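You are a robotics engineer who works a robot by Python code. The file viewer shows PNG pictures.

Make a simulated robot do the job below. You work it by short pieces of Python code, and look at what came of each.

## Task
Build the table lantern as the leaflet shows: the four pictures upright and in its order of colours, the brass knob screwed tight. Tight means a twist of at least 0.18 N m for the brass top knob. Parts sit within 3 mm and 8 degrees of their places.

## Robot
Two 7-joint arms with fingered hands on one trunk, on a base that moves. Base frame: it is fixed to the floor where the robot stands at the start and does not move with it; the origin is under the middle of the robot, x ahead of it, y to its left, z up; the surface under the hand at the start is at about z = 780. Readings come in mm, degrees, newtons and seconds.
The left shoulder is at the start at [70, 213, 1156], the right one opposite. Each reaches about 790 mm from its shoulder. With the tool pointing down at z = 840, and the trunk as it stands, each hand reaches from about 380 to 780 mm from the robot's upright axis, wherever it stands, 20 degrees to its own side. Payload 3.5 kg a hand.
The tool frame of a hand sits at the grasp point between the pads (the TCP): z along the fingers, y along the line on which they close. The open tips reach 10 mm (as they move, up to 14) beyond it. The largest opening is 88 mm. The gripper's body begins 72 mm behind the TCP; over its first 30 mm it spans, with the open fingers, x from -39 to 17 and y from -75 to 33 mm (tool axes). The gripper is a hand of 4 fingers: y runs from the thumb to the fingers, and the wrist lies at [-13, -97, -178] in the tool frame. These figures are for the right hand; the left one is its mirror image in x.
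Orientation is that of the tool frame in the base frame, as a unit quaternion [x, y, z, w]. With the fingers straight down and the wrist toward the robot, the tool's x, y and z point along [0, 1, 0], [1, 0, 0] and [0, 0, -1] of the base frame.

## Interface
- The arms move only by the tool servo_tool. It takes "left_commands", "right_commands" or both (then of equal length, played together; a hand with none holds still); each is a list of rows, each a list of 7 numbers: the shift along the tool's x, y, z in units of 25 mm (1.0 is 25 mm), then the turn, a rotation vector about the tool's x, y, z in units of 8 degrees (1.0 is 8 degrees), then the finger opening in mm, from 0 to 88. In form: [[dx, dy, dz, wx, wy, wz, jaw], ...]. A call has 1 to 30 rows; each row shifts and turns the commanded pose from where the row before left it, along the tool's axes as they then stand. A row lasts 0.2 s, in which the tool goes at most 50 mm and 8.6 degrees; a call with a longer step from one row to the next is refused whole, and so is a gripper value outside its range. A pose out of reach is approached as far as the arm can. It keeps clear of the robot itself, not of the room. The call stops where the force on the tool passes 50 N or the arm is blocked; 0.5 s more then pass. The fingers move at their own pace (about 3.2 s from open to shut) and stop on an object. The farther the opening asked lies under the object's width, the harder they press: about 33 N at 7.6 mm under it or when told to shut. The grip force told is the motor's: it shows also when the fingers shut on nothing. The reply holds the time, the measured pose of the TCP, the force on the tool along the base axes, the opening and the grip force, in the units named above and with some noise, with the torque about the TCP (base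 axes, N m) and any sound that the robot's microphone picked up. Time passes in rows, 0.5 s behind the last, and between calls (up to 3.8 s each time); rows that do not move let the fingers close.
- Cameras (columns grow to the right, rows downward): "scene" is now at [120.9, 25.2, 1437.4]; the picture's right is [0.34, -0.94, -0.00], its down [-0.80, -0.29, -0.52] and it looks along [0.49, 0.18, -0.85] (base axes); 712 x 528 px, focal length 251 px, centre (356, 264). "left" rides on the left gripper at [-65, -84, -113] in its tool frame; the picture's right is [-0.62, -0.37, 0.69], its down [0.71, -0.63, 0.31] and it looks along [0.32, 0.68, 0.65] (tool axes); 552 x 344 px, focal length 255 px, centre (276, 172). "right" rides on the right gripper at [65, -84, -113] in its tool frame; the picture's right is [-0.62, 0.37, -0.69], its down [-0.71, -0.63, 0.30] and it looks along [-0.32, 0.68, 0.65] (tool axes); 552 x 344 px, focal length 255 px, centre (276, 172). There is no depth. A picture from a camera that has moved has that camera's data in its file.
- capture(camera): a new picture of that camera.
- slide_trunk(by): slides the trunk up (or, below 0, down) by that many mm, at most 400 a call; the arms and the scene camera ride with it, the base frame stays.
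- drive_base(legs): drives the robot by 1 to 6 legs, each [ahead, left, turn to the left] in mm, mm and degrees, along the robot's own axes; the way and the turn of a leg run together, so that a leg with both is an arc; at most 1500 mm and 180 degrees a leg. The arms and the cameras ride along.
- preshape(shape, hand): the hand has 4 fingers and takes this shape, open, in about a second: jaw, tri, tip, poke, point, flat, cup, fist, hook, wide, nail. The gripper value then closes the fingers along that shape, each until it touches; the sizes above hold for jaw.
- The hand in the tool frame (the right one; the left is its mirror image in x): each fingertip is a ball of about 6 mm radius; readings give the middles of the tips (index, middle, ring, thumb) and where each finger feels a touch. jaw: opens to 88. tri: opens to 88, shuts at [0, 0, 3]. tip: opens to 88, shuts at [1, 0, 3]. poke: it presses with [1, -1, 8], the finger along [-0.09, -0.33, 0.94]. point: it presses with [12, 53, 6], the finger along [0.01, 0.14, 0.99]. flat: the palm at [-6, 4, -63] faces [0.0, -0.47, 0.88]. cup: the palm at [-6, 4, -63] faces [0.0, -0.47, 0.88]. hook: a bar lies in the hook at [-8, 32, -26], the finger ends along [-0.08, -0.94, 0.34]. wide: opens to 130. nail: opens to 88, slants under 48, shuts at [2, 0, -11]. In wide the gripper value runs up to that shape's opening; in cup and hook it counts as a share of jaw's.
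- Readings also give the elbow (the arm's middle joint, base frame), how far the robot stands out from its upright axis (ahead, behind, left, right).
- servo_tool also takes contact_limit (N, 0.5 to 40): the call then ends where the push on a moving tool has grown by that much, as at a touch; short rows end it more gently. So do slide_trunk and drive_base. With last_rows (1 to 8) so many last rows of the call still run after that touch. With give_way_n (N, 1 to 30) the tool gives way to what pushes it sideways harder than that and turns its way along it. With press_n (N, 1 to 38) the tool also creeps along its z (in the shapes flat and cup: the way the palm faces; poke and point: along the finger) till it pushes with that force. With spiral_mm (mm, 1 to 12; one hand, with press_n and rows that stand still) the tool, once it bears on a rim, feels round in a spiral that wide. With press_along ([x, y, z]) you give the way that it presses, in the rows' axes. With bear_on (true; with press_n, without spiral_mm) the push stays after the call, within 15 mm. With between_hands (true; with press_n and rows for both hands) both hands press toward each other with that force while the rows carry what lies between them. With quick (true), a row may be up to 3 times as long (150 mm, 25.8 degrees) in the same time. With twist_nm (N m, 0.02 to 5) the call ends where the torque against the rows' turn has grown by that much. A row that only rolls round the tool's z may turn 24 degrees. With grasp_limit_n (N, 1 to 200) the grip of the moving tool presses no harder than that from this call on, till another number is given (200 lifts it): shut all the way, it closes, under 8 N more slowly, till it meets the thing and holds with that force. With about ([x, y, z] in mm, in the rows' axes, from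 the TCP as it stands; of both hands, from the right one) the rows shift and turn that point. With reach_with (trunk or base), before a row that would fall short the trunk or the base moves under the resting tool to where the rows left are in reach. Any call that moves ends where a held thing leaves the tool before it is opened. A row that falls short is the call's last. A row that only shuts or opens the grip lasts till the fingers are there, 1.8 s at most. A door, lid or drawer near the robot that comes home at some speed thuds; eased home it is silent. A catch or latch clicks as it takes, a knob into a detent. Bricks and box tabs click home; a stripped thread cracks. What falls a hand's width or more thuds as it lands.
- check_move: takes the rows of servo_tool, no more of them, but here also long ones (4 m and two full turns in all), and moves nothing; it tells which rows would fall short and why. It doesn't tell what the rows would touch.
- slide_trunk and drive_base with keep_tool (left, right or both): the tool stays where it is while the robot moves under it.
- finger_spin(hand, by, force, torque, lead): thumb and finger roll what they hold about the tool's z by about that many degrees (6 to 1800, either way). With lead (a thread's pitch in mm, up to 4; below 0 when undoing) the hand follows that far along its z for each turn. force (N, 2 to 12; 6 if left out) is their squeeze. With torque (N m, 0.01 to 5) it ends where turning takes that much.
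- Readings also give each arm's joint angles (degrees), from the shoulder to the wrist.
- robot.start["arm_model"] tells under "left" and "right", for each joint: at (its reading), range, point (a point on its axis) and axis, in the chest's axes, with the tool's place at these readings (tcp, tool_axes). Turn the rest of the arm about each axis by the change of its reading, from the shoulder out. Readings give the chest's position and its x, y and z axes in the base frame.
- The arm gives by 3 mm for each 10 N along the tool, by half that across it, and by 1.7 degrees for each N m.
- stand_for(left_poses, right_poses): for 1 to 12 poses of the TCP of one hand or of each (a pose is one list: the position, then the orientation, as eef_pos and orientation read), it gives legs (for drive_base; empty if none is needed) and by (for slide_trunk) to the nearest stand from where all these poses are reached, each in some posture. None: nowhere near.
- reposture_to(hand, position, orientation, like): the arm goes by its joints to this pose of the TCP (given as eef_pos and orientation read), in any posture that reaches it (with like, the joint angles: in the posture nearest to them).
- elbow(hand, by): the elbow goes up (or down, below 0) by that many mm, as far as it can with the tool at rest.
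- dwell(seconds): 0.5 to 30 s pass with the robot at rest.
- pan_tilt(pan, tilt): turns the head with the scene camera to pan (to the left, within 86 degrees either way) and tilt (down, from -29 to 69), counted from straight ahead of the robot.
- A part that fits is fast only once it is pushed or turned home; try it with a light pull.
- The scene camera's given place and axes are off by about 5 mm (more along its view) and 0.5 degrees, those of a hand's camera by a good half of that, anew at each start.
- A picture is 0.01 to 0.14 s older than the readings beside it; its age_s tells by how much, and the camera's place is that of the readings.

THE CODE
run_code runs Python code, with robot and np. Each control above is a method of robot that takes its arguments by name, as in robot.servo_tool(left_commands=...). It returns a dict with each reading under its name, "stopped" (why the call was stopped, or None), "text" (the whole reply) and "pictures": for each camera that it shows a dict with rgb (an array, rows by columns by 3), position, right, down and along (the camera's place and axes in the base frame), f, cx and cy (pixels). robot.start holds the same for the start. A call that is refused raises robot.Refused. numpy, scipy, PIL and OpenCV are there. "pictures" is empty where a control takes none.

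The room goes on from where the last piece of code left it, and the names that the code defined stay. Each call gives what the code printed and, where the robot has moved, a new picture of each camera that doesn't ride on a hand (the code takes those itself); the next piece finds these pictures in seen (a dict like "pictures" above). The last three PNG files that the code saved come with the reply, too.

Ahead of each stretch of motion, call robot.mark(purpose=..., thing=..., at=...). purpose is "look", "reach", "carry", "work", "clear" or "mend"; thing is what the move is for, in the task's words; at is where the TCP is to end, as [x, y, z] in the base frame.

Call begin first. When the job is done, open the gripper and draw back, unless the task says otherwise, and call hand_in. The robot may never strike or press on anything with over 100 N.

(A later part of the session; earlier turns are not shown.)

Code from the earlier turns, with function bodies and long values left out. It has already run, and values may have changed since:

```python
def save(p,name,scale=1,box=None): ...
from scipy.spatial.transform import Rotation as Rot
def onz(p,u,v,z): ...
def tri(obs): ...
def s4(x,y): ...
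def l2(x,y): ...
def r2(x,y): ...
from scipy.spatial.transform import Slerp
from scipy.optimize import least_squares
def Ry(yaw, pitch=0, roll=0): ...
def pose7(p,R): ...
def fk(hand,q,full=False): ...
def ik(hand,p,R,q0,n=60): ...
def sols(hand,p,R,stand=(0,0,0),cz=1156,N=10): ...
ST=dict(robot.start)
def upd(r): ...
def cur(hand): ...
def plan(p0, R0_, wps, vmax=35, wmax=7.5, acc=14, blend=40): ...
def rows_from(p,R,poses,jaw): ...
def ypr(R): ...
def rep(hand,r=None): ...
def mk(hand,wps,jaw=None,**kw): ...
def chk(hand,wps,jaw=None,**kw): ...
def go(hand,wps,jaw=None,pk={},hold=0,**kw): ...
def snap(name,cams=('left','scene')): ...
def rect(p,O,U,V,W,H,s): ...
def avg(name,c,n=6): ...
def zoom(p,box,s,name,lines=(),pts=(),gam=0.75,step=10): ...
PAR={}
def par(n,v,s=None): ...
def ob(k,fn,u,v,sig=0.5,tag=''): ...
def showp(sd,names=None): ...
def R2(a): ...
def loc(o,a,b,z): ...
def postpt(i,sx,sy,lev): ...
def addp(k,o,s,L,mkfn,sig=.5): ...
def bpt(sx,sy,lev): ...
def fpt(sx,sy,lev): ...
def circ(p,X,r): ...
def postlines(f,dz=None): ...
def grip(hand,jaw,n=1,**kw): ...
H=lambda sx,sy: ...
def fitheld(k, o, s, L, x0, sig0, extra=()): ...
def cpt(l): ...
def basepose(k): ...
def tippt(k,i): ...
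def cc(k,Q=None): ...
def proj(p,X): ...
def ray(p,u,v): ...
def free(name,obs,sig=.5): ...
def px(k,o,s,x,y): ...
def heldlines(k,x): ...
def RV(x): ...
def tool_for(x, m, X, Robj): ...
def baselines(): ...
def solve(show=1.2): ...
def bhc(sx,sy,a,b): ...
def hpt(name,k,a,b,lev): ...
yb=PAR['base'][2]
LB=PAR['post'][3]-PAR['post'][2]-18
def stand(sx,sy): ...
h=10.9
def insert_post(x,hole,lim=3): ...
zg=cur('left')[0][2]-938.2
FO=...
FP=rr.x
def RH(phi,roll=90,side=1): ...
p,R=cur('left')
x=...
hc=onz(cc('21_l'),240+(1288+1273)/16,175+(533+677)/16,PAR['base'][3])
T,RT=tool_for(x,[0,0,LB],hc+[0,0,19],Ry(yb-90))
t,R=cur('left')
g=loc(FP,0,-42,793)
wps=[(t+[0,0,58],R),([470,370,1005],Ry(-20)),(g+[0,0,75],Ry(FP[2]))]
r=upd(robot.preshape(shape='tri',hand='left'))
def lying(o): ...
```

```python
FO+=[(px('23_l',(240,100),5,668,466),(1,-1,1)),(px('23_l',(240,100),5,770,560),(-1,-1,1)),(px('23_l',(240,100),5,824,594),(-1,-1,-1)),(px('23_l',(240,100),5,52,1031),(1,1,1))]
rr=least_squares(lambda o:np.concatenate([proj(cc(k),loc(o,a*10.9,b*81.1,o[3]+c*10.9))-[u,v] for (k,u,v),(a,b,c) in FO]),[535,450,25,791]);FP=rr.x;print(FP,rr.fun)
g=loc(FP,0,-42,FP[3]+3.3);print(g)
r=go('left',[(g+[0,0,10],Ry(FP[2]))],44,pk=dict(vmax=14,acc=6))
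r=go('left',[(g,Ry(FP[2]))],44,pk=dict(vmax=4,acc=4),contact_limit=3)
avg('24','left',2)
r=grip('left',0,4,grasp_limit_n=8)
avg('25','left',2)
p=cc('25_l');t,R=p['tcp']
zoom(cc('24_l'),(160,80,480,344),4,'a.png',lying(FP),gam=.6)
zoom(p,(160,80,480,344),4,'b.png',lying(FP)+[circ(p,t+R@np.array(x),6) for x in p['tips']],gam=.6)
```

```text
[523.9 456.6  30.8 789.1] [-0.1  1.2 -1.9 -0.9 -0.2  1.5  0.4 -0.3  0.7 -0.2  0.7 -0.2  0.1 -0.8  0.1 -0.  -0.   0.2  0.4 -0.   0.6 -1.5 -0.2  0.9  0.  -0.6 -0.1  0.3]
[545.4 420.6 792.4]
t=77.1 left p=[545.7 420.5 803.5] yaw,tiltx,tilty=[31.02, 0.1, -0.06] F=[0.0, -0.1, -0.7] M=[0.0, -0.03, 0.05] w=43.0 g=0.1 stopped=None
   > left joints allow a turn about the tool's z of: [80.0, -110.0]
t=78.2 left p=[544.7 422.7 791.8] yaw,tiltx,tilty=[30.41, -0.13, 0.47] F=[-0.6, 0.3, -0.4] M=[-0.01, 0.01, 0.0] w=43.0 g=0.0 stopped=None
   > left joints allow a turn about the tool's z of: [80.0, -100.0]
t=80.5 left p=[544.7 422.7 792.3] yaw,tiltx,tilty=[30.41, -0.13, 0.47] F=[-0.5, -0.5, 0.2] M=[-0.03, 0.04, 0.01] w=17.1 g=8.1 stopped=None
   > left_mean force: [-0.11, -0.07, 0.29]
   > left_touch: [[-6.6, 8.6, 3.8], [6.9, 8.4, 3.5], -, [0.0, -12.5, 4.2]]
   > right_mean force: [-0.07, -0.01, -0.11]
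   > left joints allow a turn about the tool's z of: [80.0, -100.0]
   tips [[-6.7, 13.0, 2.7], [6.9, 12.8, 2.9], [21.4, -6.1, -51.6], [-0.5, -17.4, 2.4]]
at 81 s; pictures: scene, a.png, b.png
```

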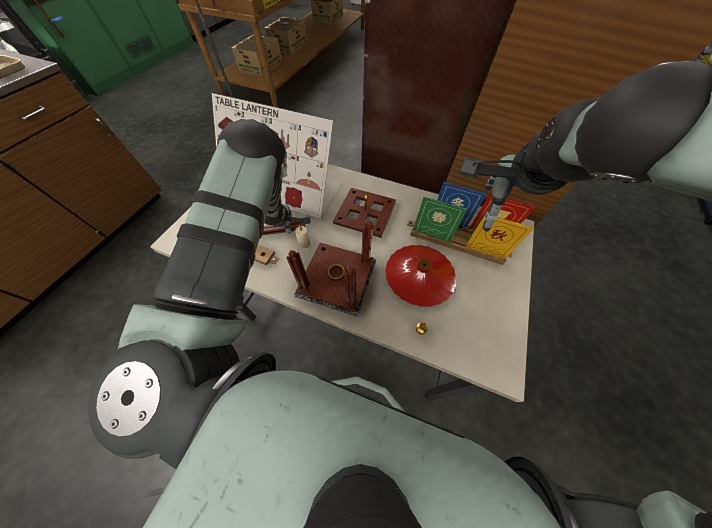

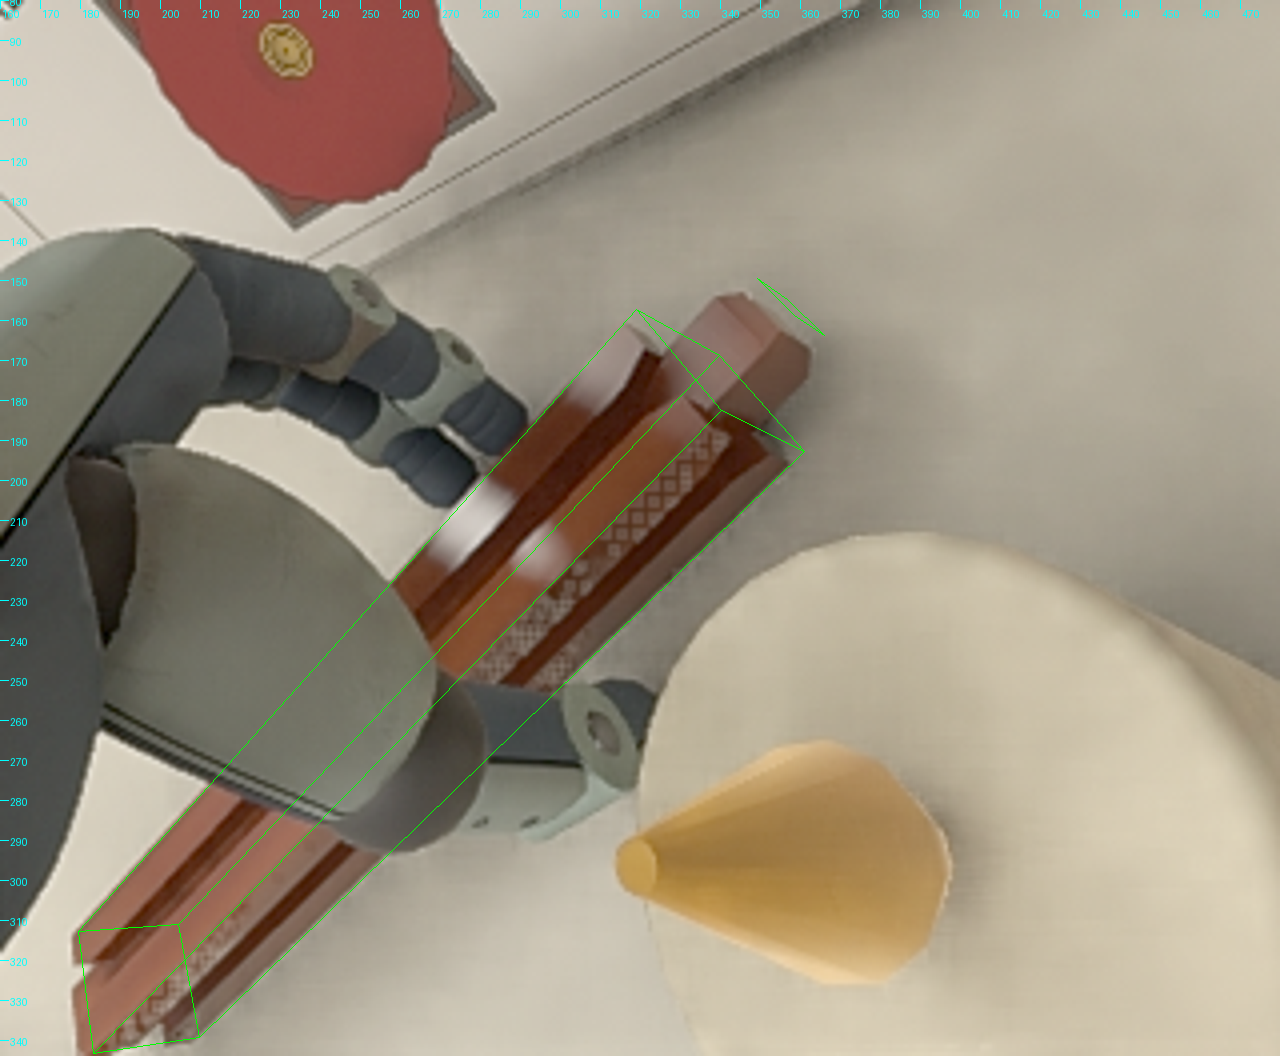

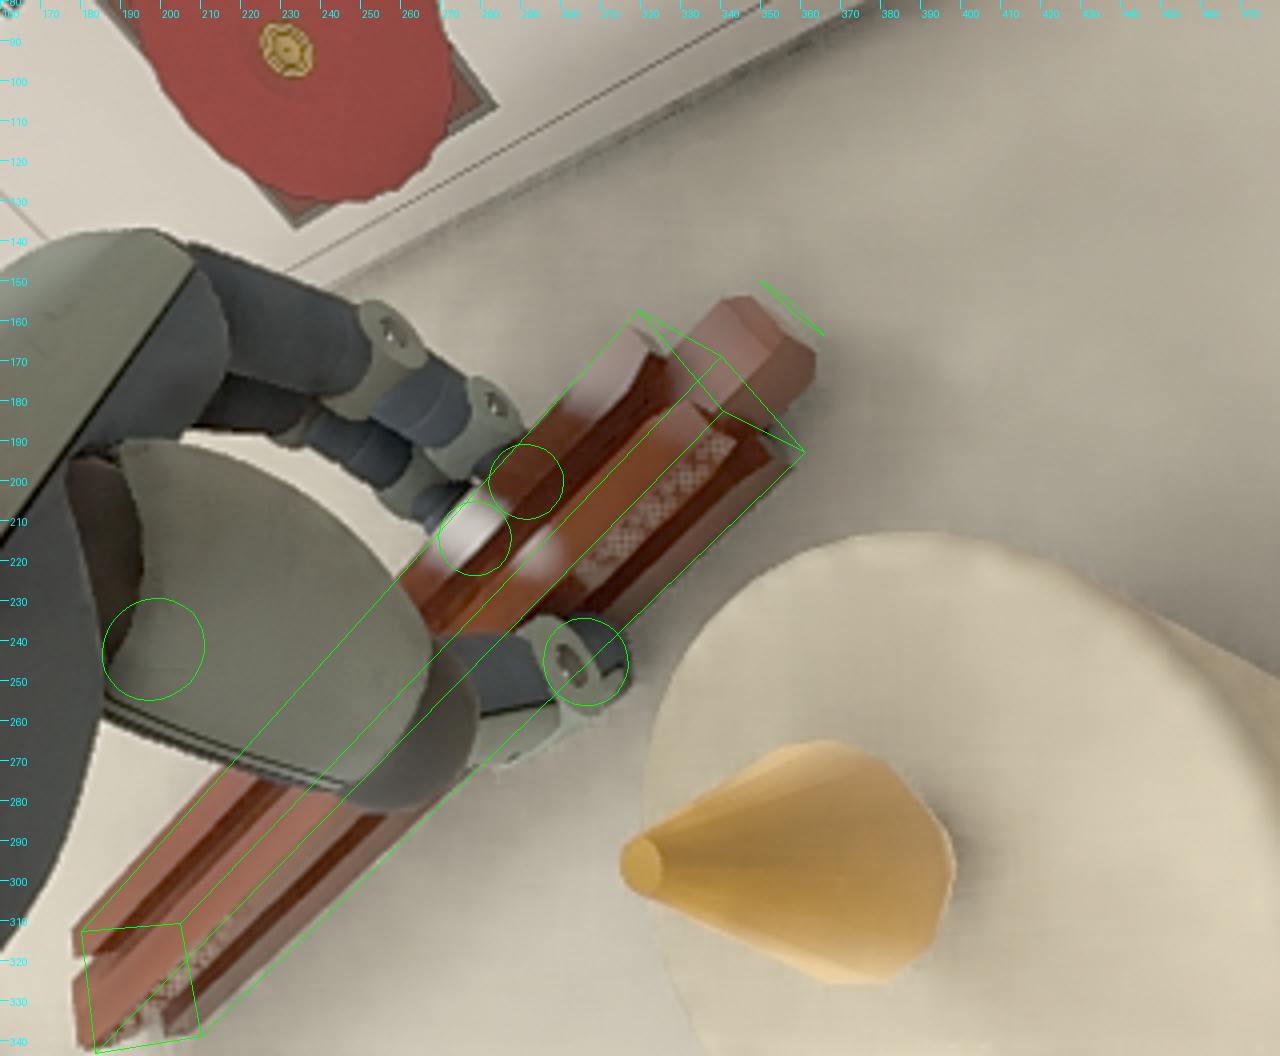

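```python
t,R=cur('left')
robot.mark(purpose='carry',thing='post',at=(H(1,1)+[0,0,124]).tolist())
r=go('left',[(t+[0,0,45],R)],pk=dict(vmax=14,acc=5));print(ST['left_fingertips'])
avg('26','left',2)
zoom(cc('26_l'),(160,130,400,344),6,'a.png',gam=.6)
x=np.array([0,-2.2,2.8,0,0,0.])
T,RT=tool_for(x,[124,0,0],H(1,1)+[0,0,30],RH(yb-90));print(T)
Rm=Slerp([0,1],Rot.from_matrix([R,RT]))
wps=[(t+[0,0,70],Rm(.05).as_matrix()),([520,385,1035],Rm(.9).as_matrix()),(T+[0,0,68],RT),(T,RT)]
chk('left',wps,vmax=26,acc=5,wmax=7,blend=25)
```

```text
t=82.0 left p=[544.9 424.1 835.4] yaw,tiltx,tilty=[30.41, -0.13, 0.47] F=[-0.2, -0.7, -1.0] M=[-0.07, -0.02, -0.01] w=17.0 g=8.1 stopped=None
   > left_touch: [[-6.9, 8.5, 4.3], [6.9, 9.7, 2.7], -, [-1.6, -13.4, 4.0]]
   > left joints allow a turn about the tool's z of: [80.0, -110.0]
[[-6.7, 13.0, 2.7], [7.1, 11.9, 1.7], [21.5, -4.0, -55.1], [-1.1, -16.6, 1.5]]
[492.3 271.3 965.8]
25 every row is in reach
left fingertips at the last pose, as now bent (base frame): [[506.0, 267.0, 975.0], [505.0, 267.0, 961.0], [487.0, 324.0, 947.0], [476.0, 267.0, 969.0]]
at 82 s; pictures: scene, a.png
```

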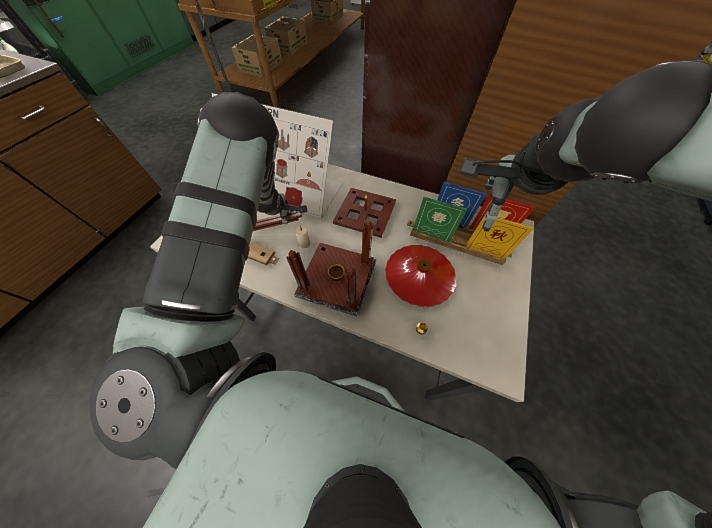

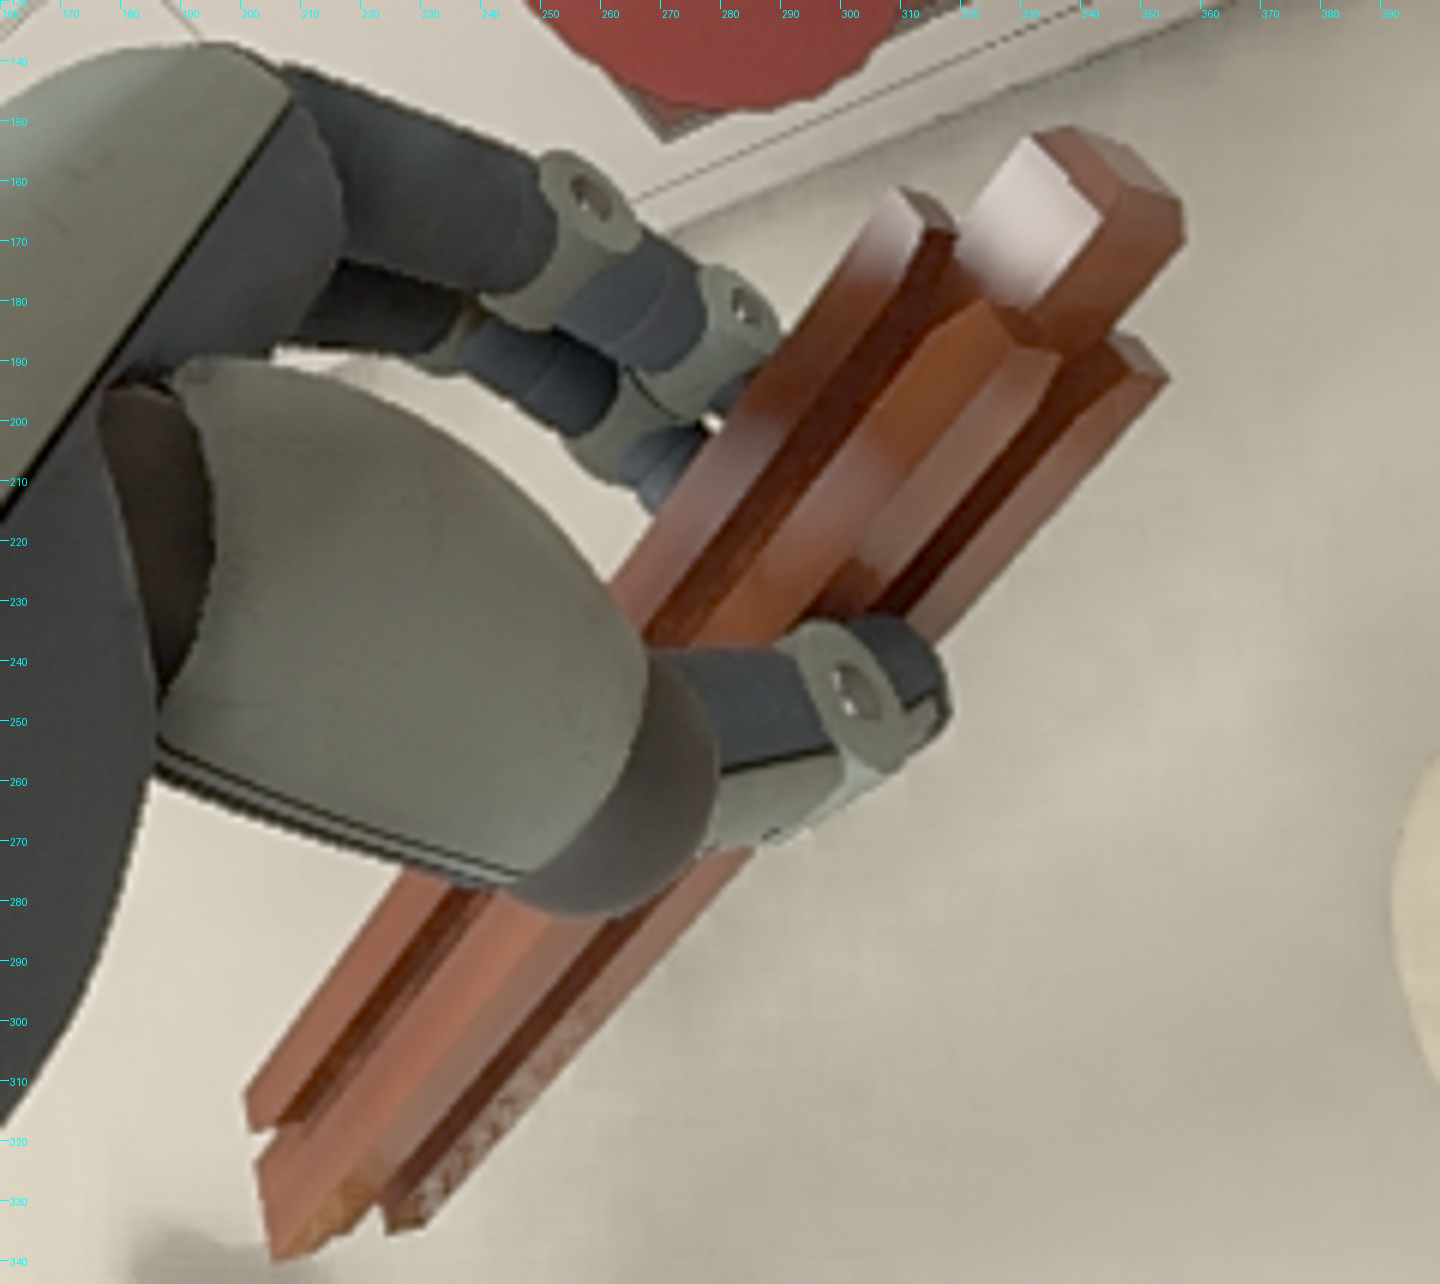

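```python
T=T+[0,0,4]
wps=[(t+[0,0,70],Rm(.06).as_matrix()),([520,385,1035],Rm(.9).as_matrix()),(T+[0,0,64],RT),(T,RT)]
r=go('left',wps,pk=dict(vmax=26,acc=4,wmax=7,blend=25),hold=1);print(ST['left_fingertips'],ST['left_joint angles'])
avg('27','left',3);avg('27','scene',3)
def heldlines2(k,x):
    t,R=cc(k)['tcp'];Rm=RV(x[3:])
    return postlines(lambda a,b,c:t+R@(x[:3]+Rm@[[124,-38.2,-52][c],a*[11,11,4.2][c],b*[11,11,4.2][c]]))
zoom(cc('27_l'),(130,130,400,344),6,'a.png',baselines()+heldlines2('27_l',x),gam=.6)
zoom(cc('27_s'),(280,185,350,265),14,'b.png',baselines()+heldlines2('27_l',x),gam=.6)
```

```text
t=87.9 left p=[493.1 269.4 972. ] yaw,tiltx,tilty=[2.35, 2.35, -87.64] F=[0.8, -0.7, -0.7] M=[0.01, 0.0, -0.01] w=16.9 g=7.8 stopped=None
   > left_touch: [[-6.9, 9.8, 4.0], [6.8, 9.0, 3.2], -, [-0.4, -13.1, 2.6]]
   > left joints allow a turn about the tool's z of: [30.0, -150.0]
[[-7.4, 12.7, 4.3], [7.9, 13.1, 2.9], [21.5, -4.0, -55.1], [-1.2, -16.1, 1.1]] [100.2, 61.8, 14.9, 88.0, -69.0, -23.4, 7.3]
at 88 s; pictures: scene, a.png, b.png
```

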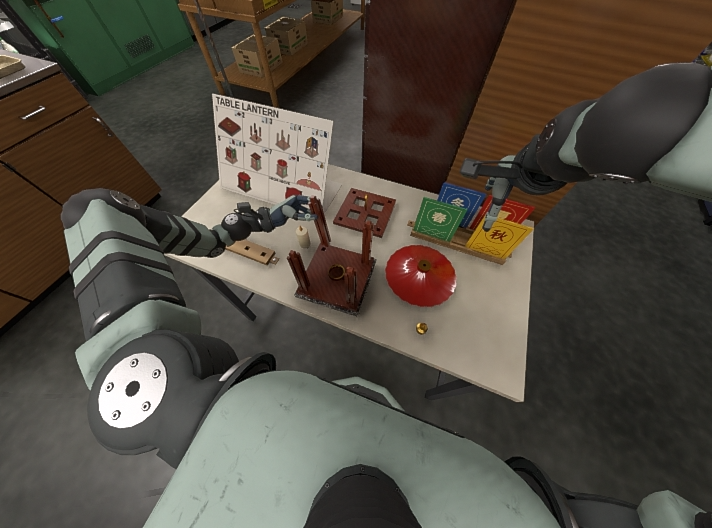

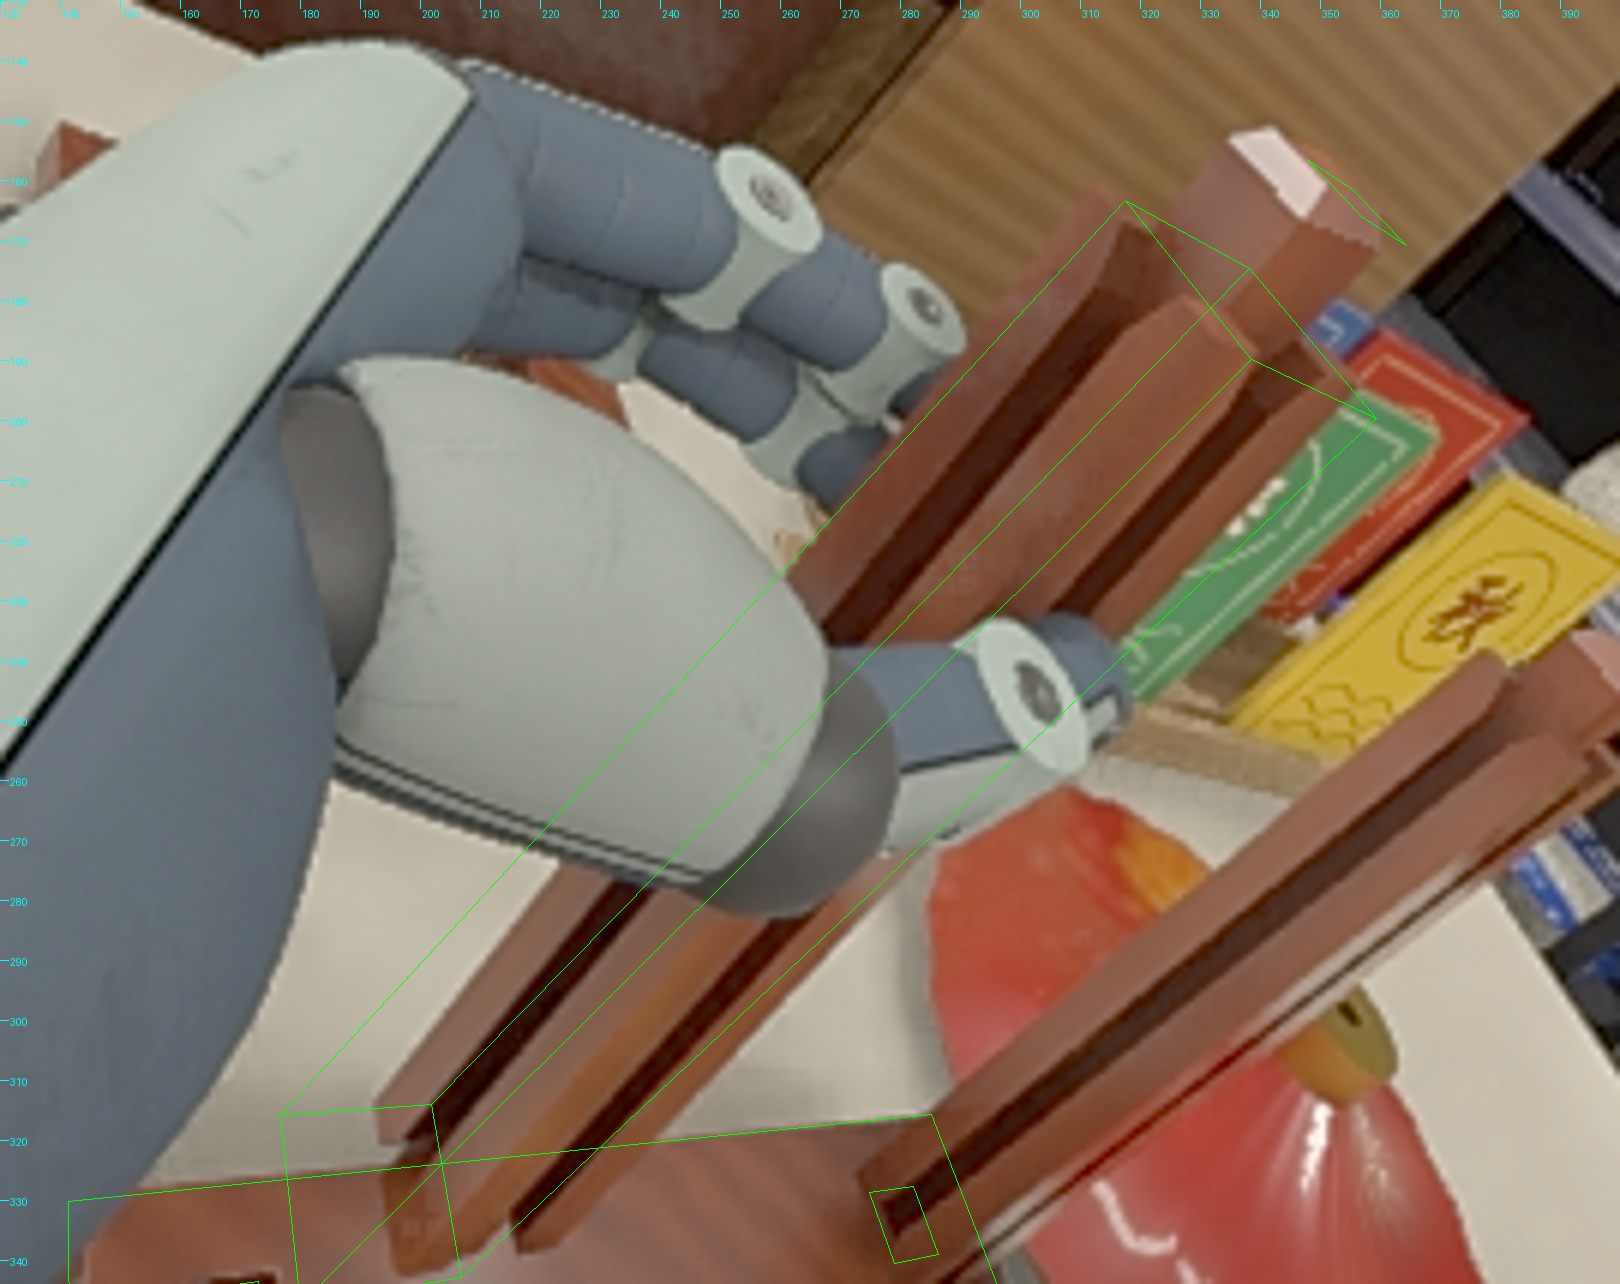

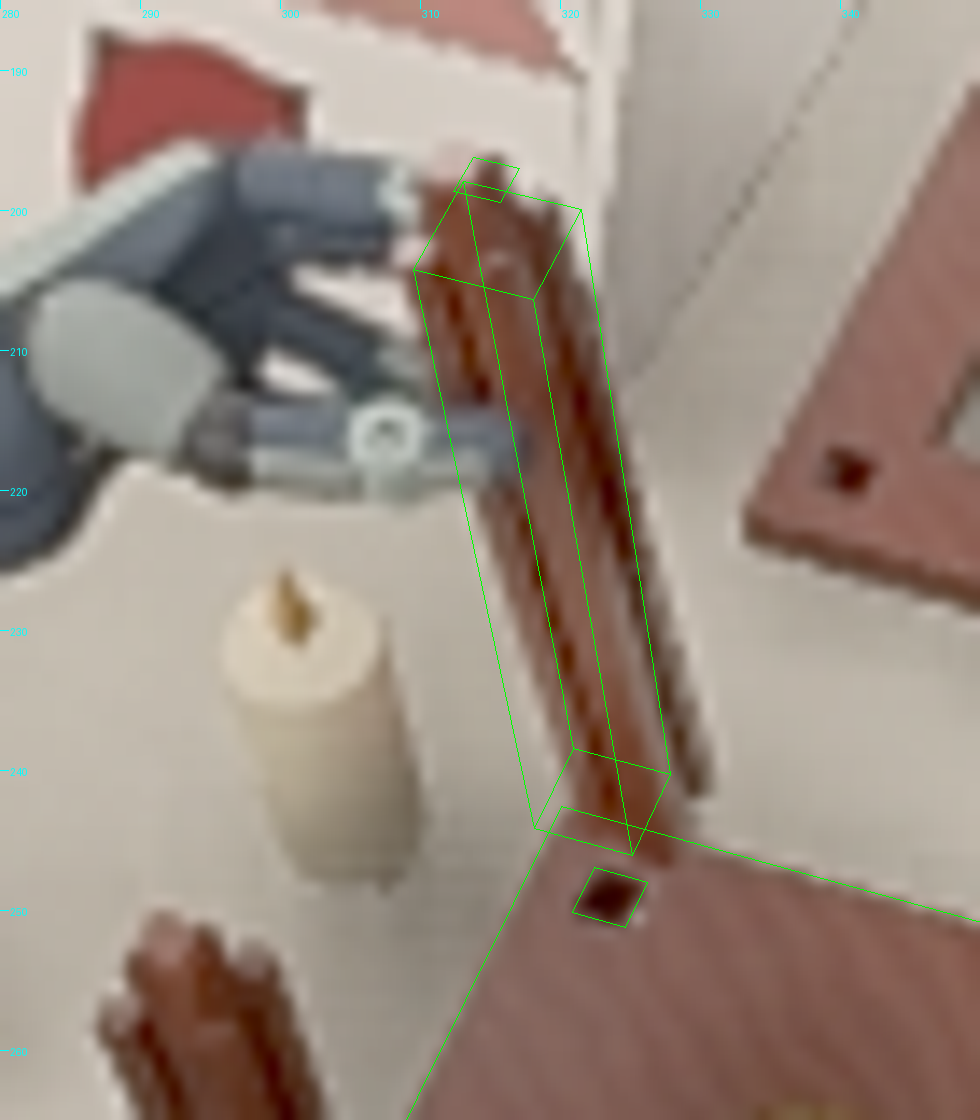

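```python
ex=[('27_s',m,280+a/14,185+b/14) for m,a,b in [((-52,0,0),458,170),((-38.2,-h,-h),388,262),((-38.2,h,h),555,200),((124,h,h),716,785),((124,-h,-h),585,838)]]
x=fitheld('27_l',(130,130),6,[((124,h,-h),372,1105),((124,-h,h),557,1246),((124,-h,-h),398,1277),((-38.2,h,-h),1093,183),((-38.2,-h,h),1352,385)],np.array([0,-1.8,2.5,0,0,0.]),np.array([5,1,2,10,10,10.]),ex)
t,R=cur('left');print('tip',t+R@(x[:3]+RV(x[3:])@[138,0,0]),H(1,1))
T,RT=tool_for(x,[124,0,0],H(1,1)+[0,0,21],RH(yb-90));print(T)
chk('left',[(T,RT),(T-[0,0,24],RT)],vmax=8,acc=5)
zoom(cc('27_l'),(130,130,400,344),5,'a.png',baselines()+heldlines2('27_l',x)+stand(1,-1),gam=.6)
zoom(cc('27_s'),(280,185,350,265),12,'b.png',baselines()+heldlines2('27_l',x),gam=.6)
```

```text
held [-0.76, -1.21, 2.34, -0.05, -6.14, -0.11] res [0.1, -0.3, -0.6, 0.2, 0.1, 0.4, -0.8, 0.1, 1.0, -0.0, -0.2, -0.3, 0.3, -0.0, 0.2, -0.5, 0.7, -0.4, 0.6, 0.2]
tip [491.9 251.8 835.6] [490.2 268.4 811.8]
[491.4 270.9 956.3]
7 every row is in reach
left fingertips at the last pose, as now bent (base frame): [[505.0, 267.0, 939.0], [505.0, 269.0, 924.0], [486.0, 328.0, 917.0], [476.0, 268.0, 933.0]]
at 88 s; pictures: scene, a.png, b.png
```

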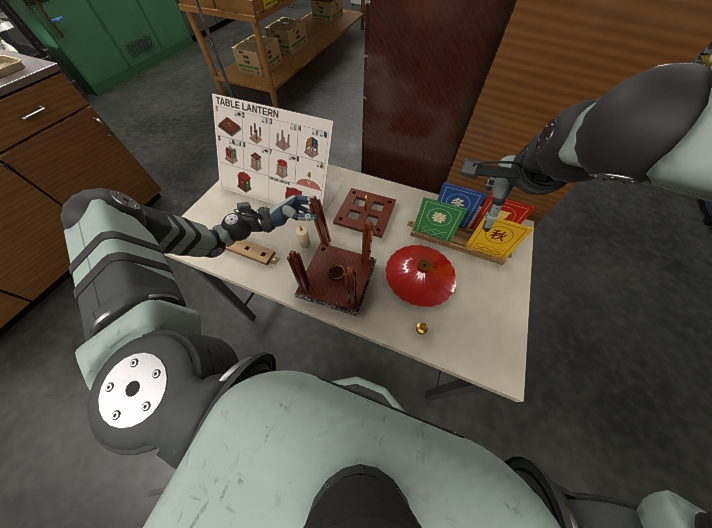

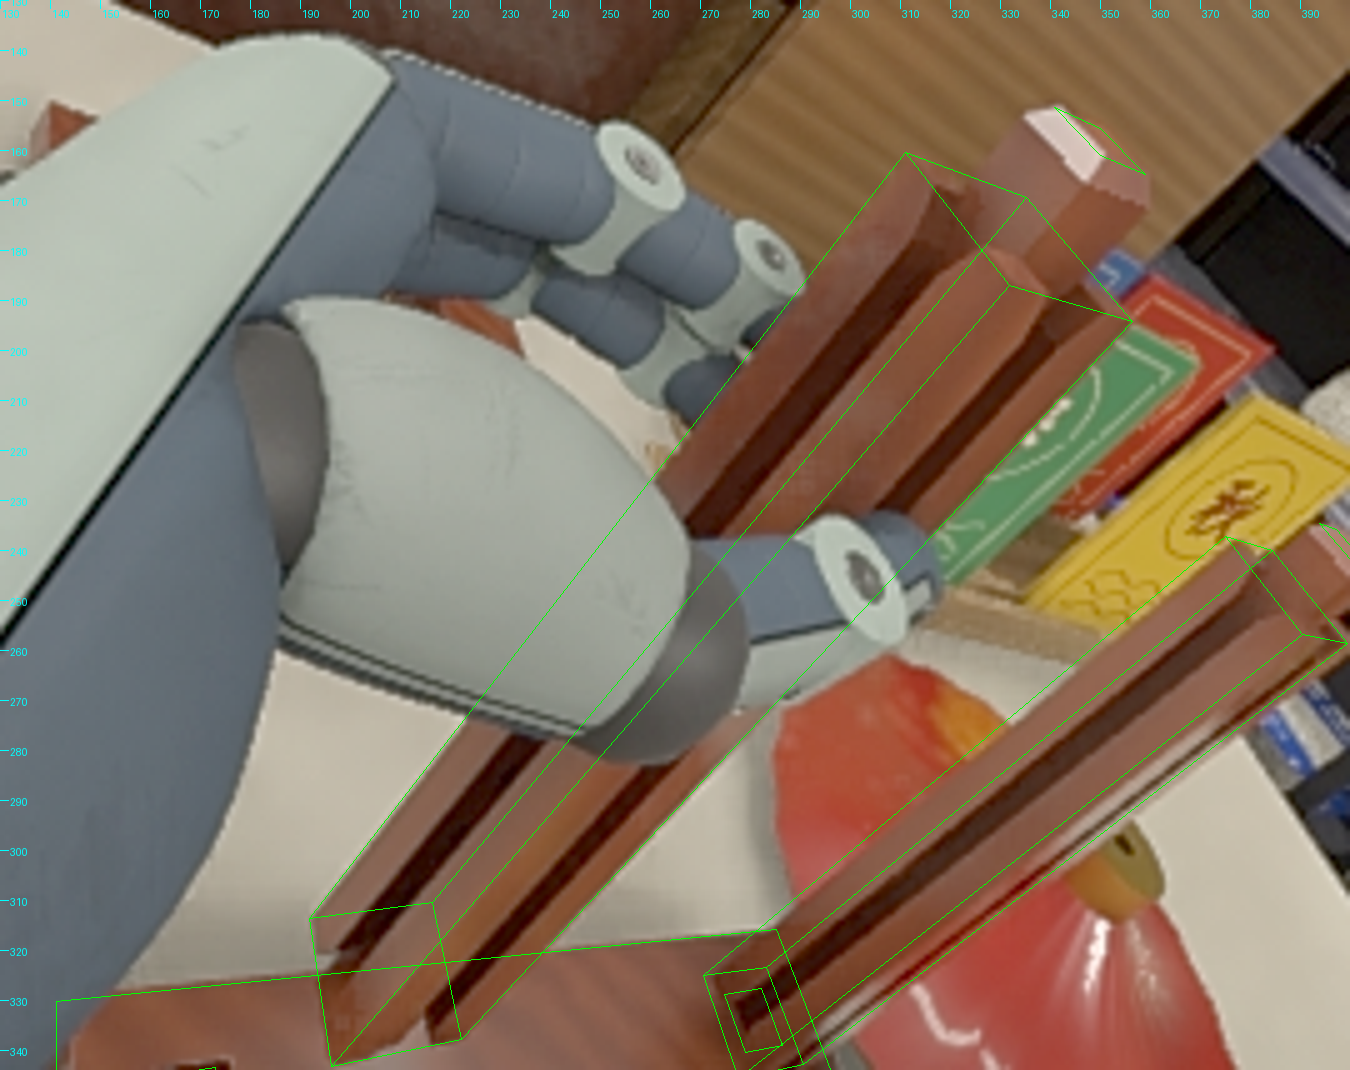

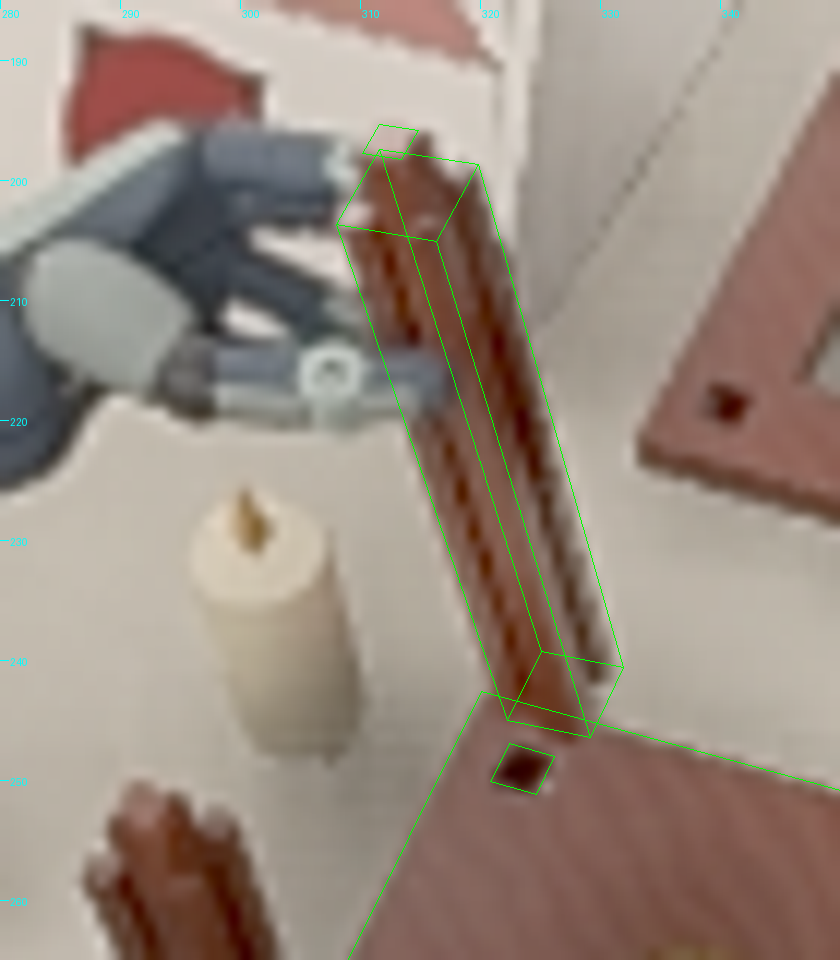

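```python
r=go('left',[(T,RT)],pk=dict(vmax=8,acc=5,wmax=2.5),hold=1)
avg('28','left',3);avg('28','scene',3)
t,R=cur('left');print('tip',t+R@(x[:3]+RV(x[3:])@[138,0,0]),H(1,1))
zoom(cc('28_l'),(160,270,330,344),8,'a.png',baselines()+heldlines2('28_l',x)+stand(1,-1),gam=.6)
zoom(cc('28_s'),(295,190,345,260),16,'b.png',baselines()+heldlines2('28_l',x),gam=.6)
zoom(cc('28_s'),(295,190,345,260),16,'c.png',gam=.6)
```

```text
t=89.2 left p=[493.4 271.2 955.8] yaw,tiltx,tilty=[2.22, 2.24, -83.47] F=[0.1, 0.3, -1.1] M=[0.04, 0.0, 0.01] w=16.9 g=7.7 stopped=None
   > left_touch: [[-6.6, 9.8, 3.9], [8.4, 9.6, 3.5], -, [-0.8, -13.6, 2.6]]
   > left joints allow a turn about the tool's z of: [30.0, -160.0]
tip [492.7 268.7 818.3] [490.2 268.4 811.8]
at 89 s; pictures: scene, a.png, b.png, c.png
```

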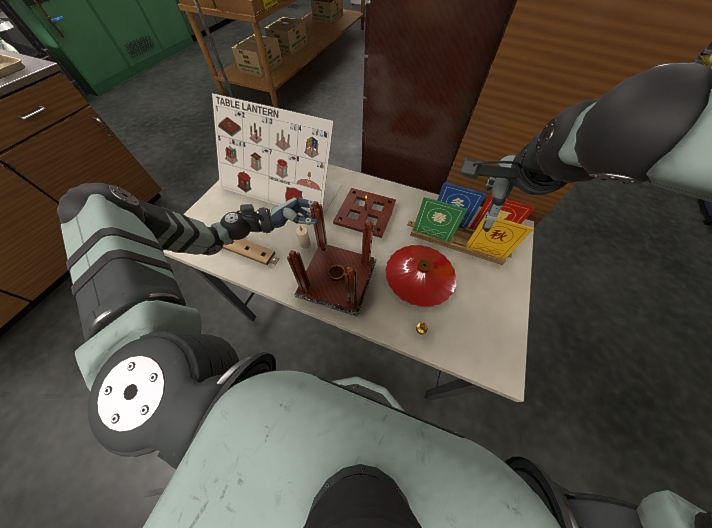

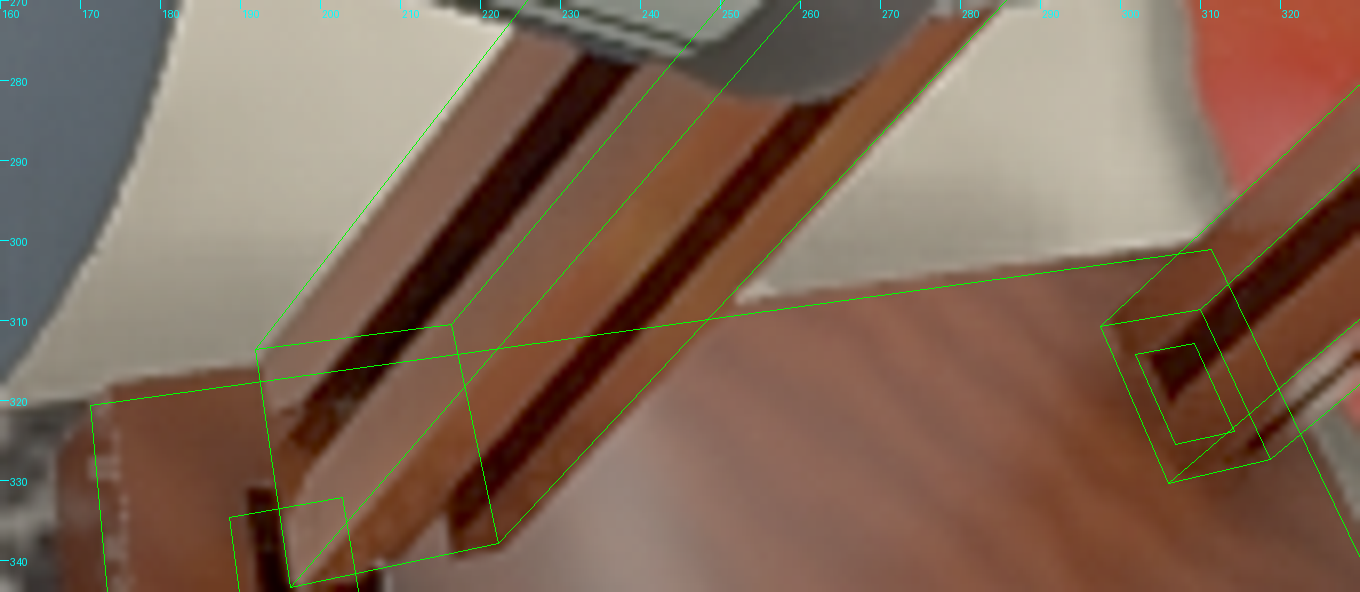

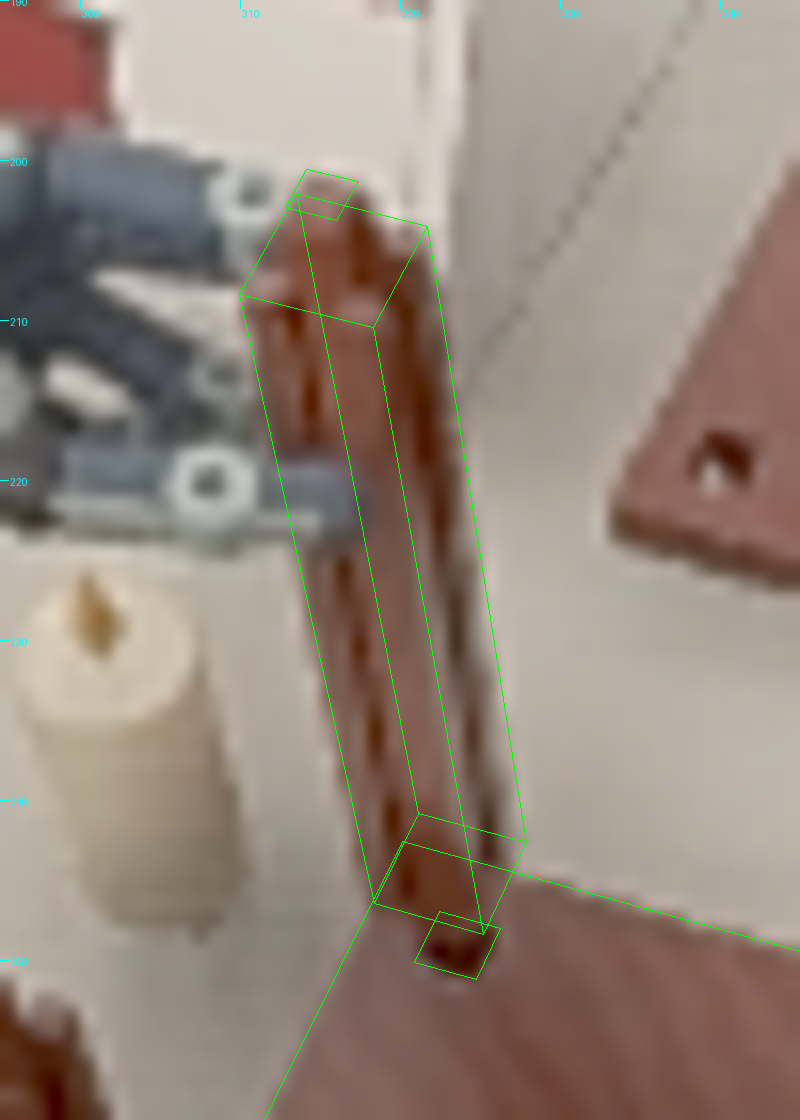

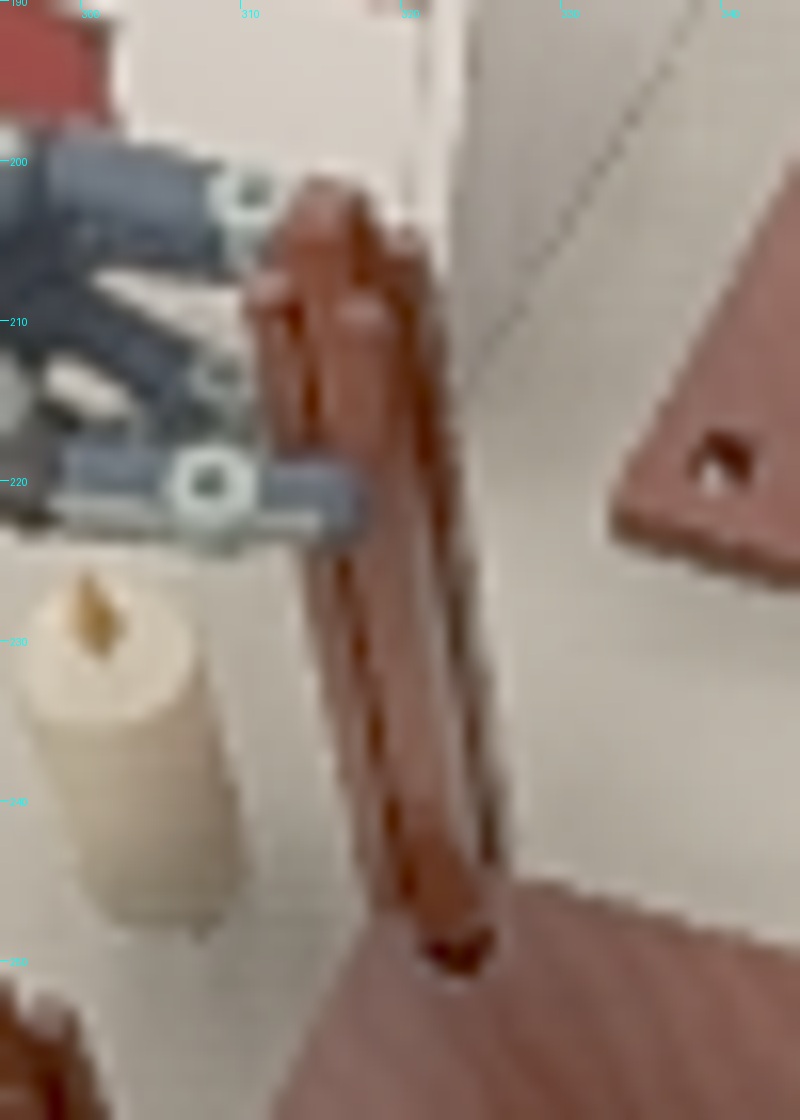

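```python
print(onz(cc('28_l'),190.8,331,PAR['base'][3])-bhc(1,1,1,1)(PAR))
t,R=cur('left')
r=go('left',[(t+[0,-1.5,-2],R),(t+[0,-1.5,-23.5],R)],pk=dict(vmax=2.5,acc=2.5,blend=1),contact_limit=3)
avg('29','left',3);avg('29','scene',3)
zoom(cc('29_l'),(130,130,440,344),5,'a.png',baselines()+heldlines2('29_l',x),gam=.6)
zoom(cc('29_s'),(295,190,345,260),14,'b.png',baselines()+stand(1,1),gam=.6)
```

```text
[ 2.4 -2.4  0. ]
t=92.0 left p=[490.3 268.3 937.1] yaw,tiltx,tilty=[2.11, 2.13, -83.62] F=[0.1, 0.1, 0.6] M=[-0.01, 0.0, -0.01] w=16.9 g=8.4 stopped=stopped in row 11 (left hand): the force on the tool changed by as much as was asked; the commanded pose now lies on the row's line, as far along as the tool got
   > left_touch: [[-6.7, 8.5, 5.7], [8.1, 8.3, 2.9], -, [-1.4, -13.3, 3.0]]
   > left joints allow a turn about the tool's z of: [30.0, -160.0]
   > stopped in row 11 (left hand): the force on the tool changed by as much as was asked; the commanded pose now lies on the row's line, as far along as the tool got
at 92 s; pictures: scene, a.png, b.png
```

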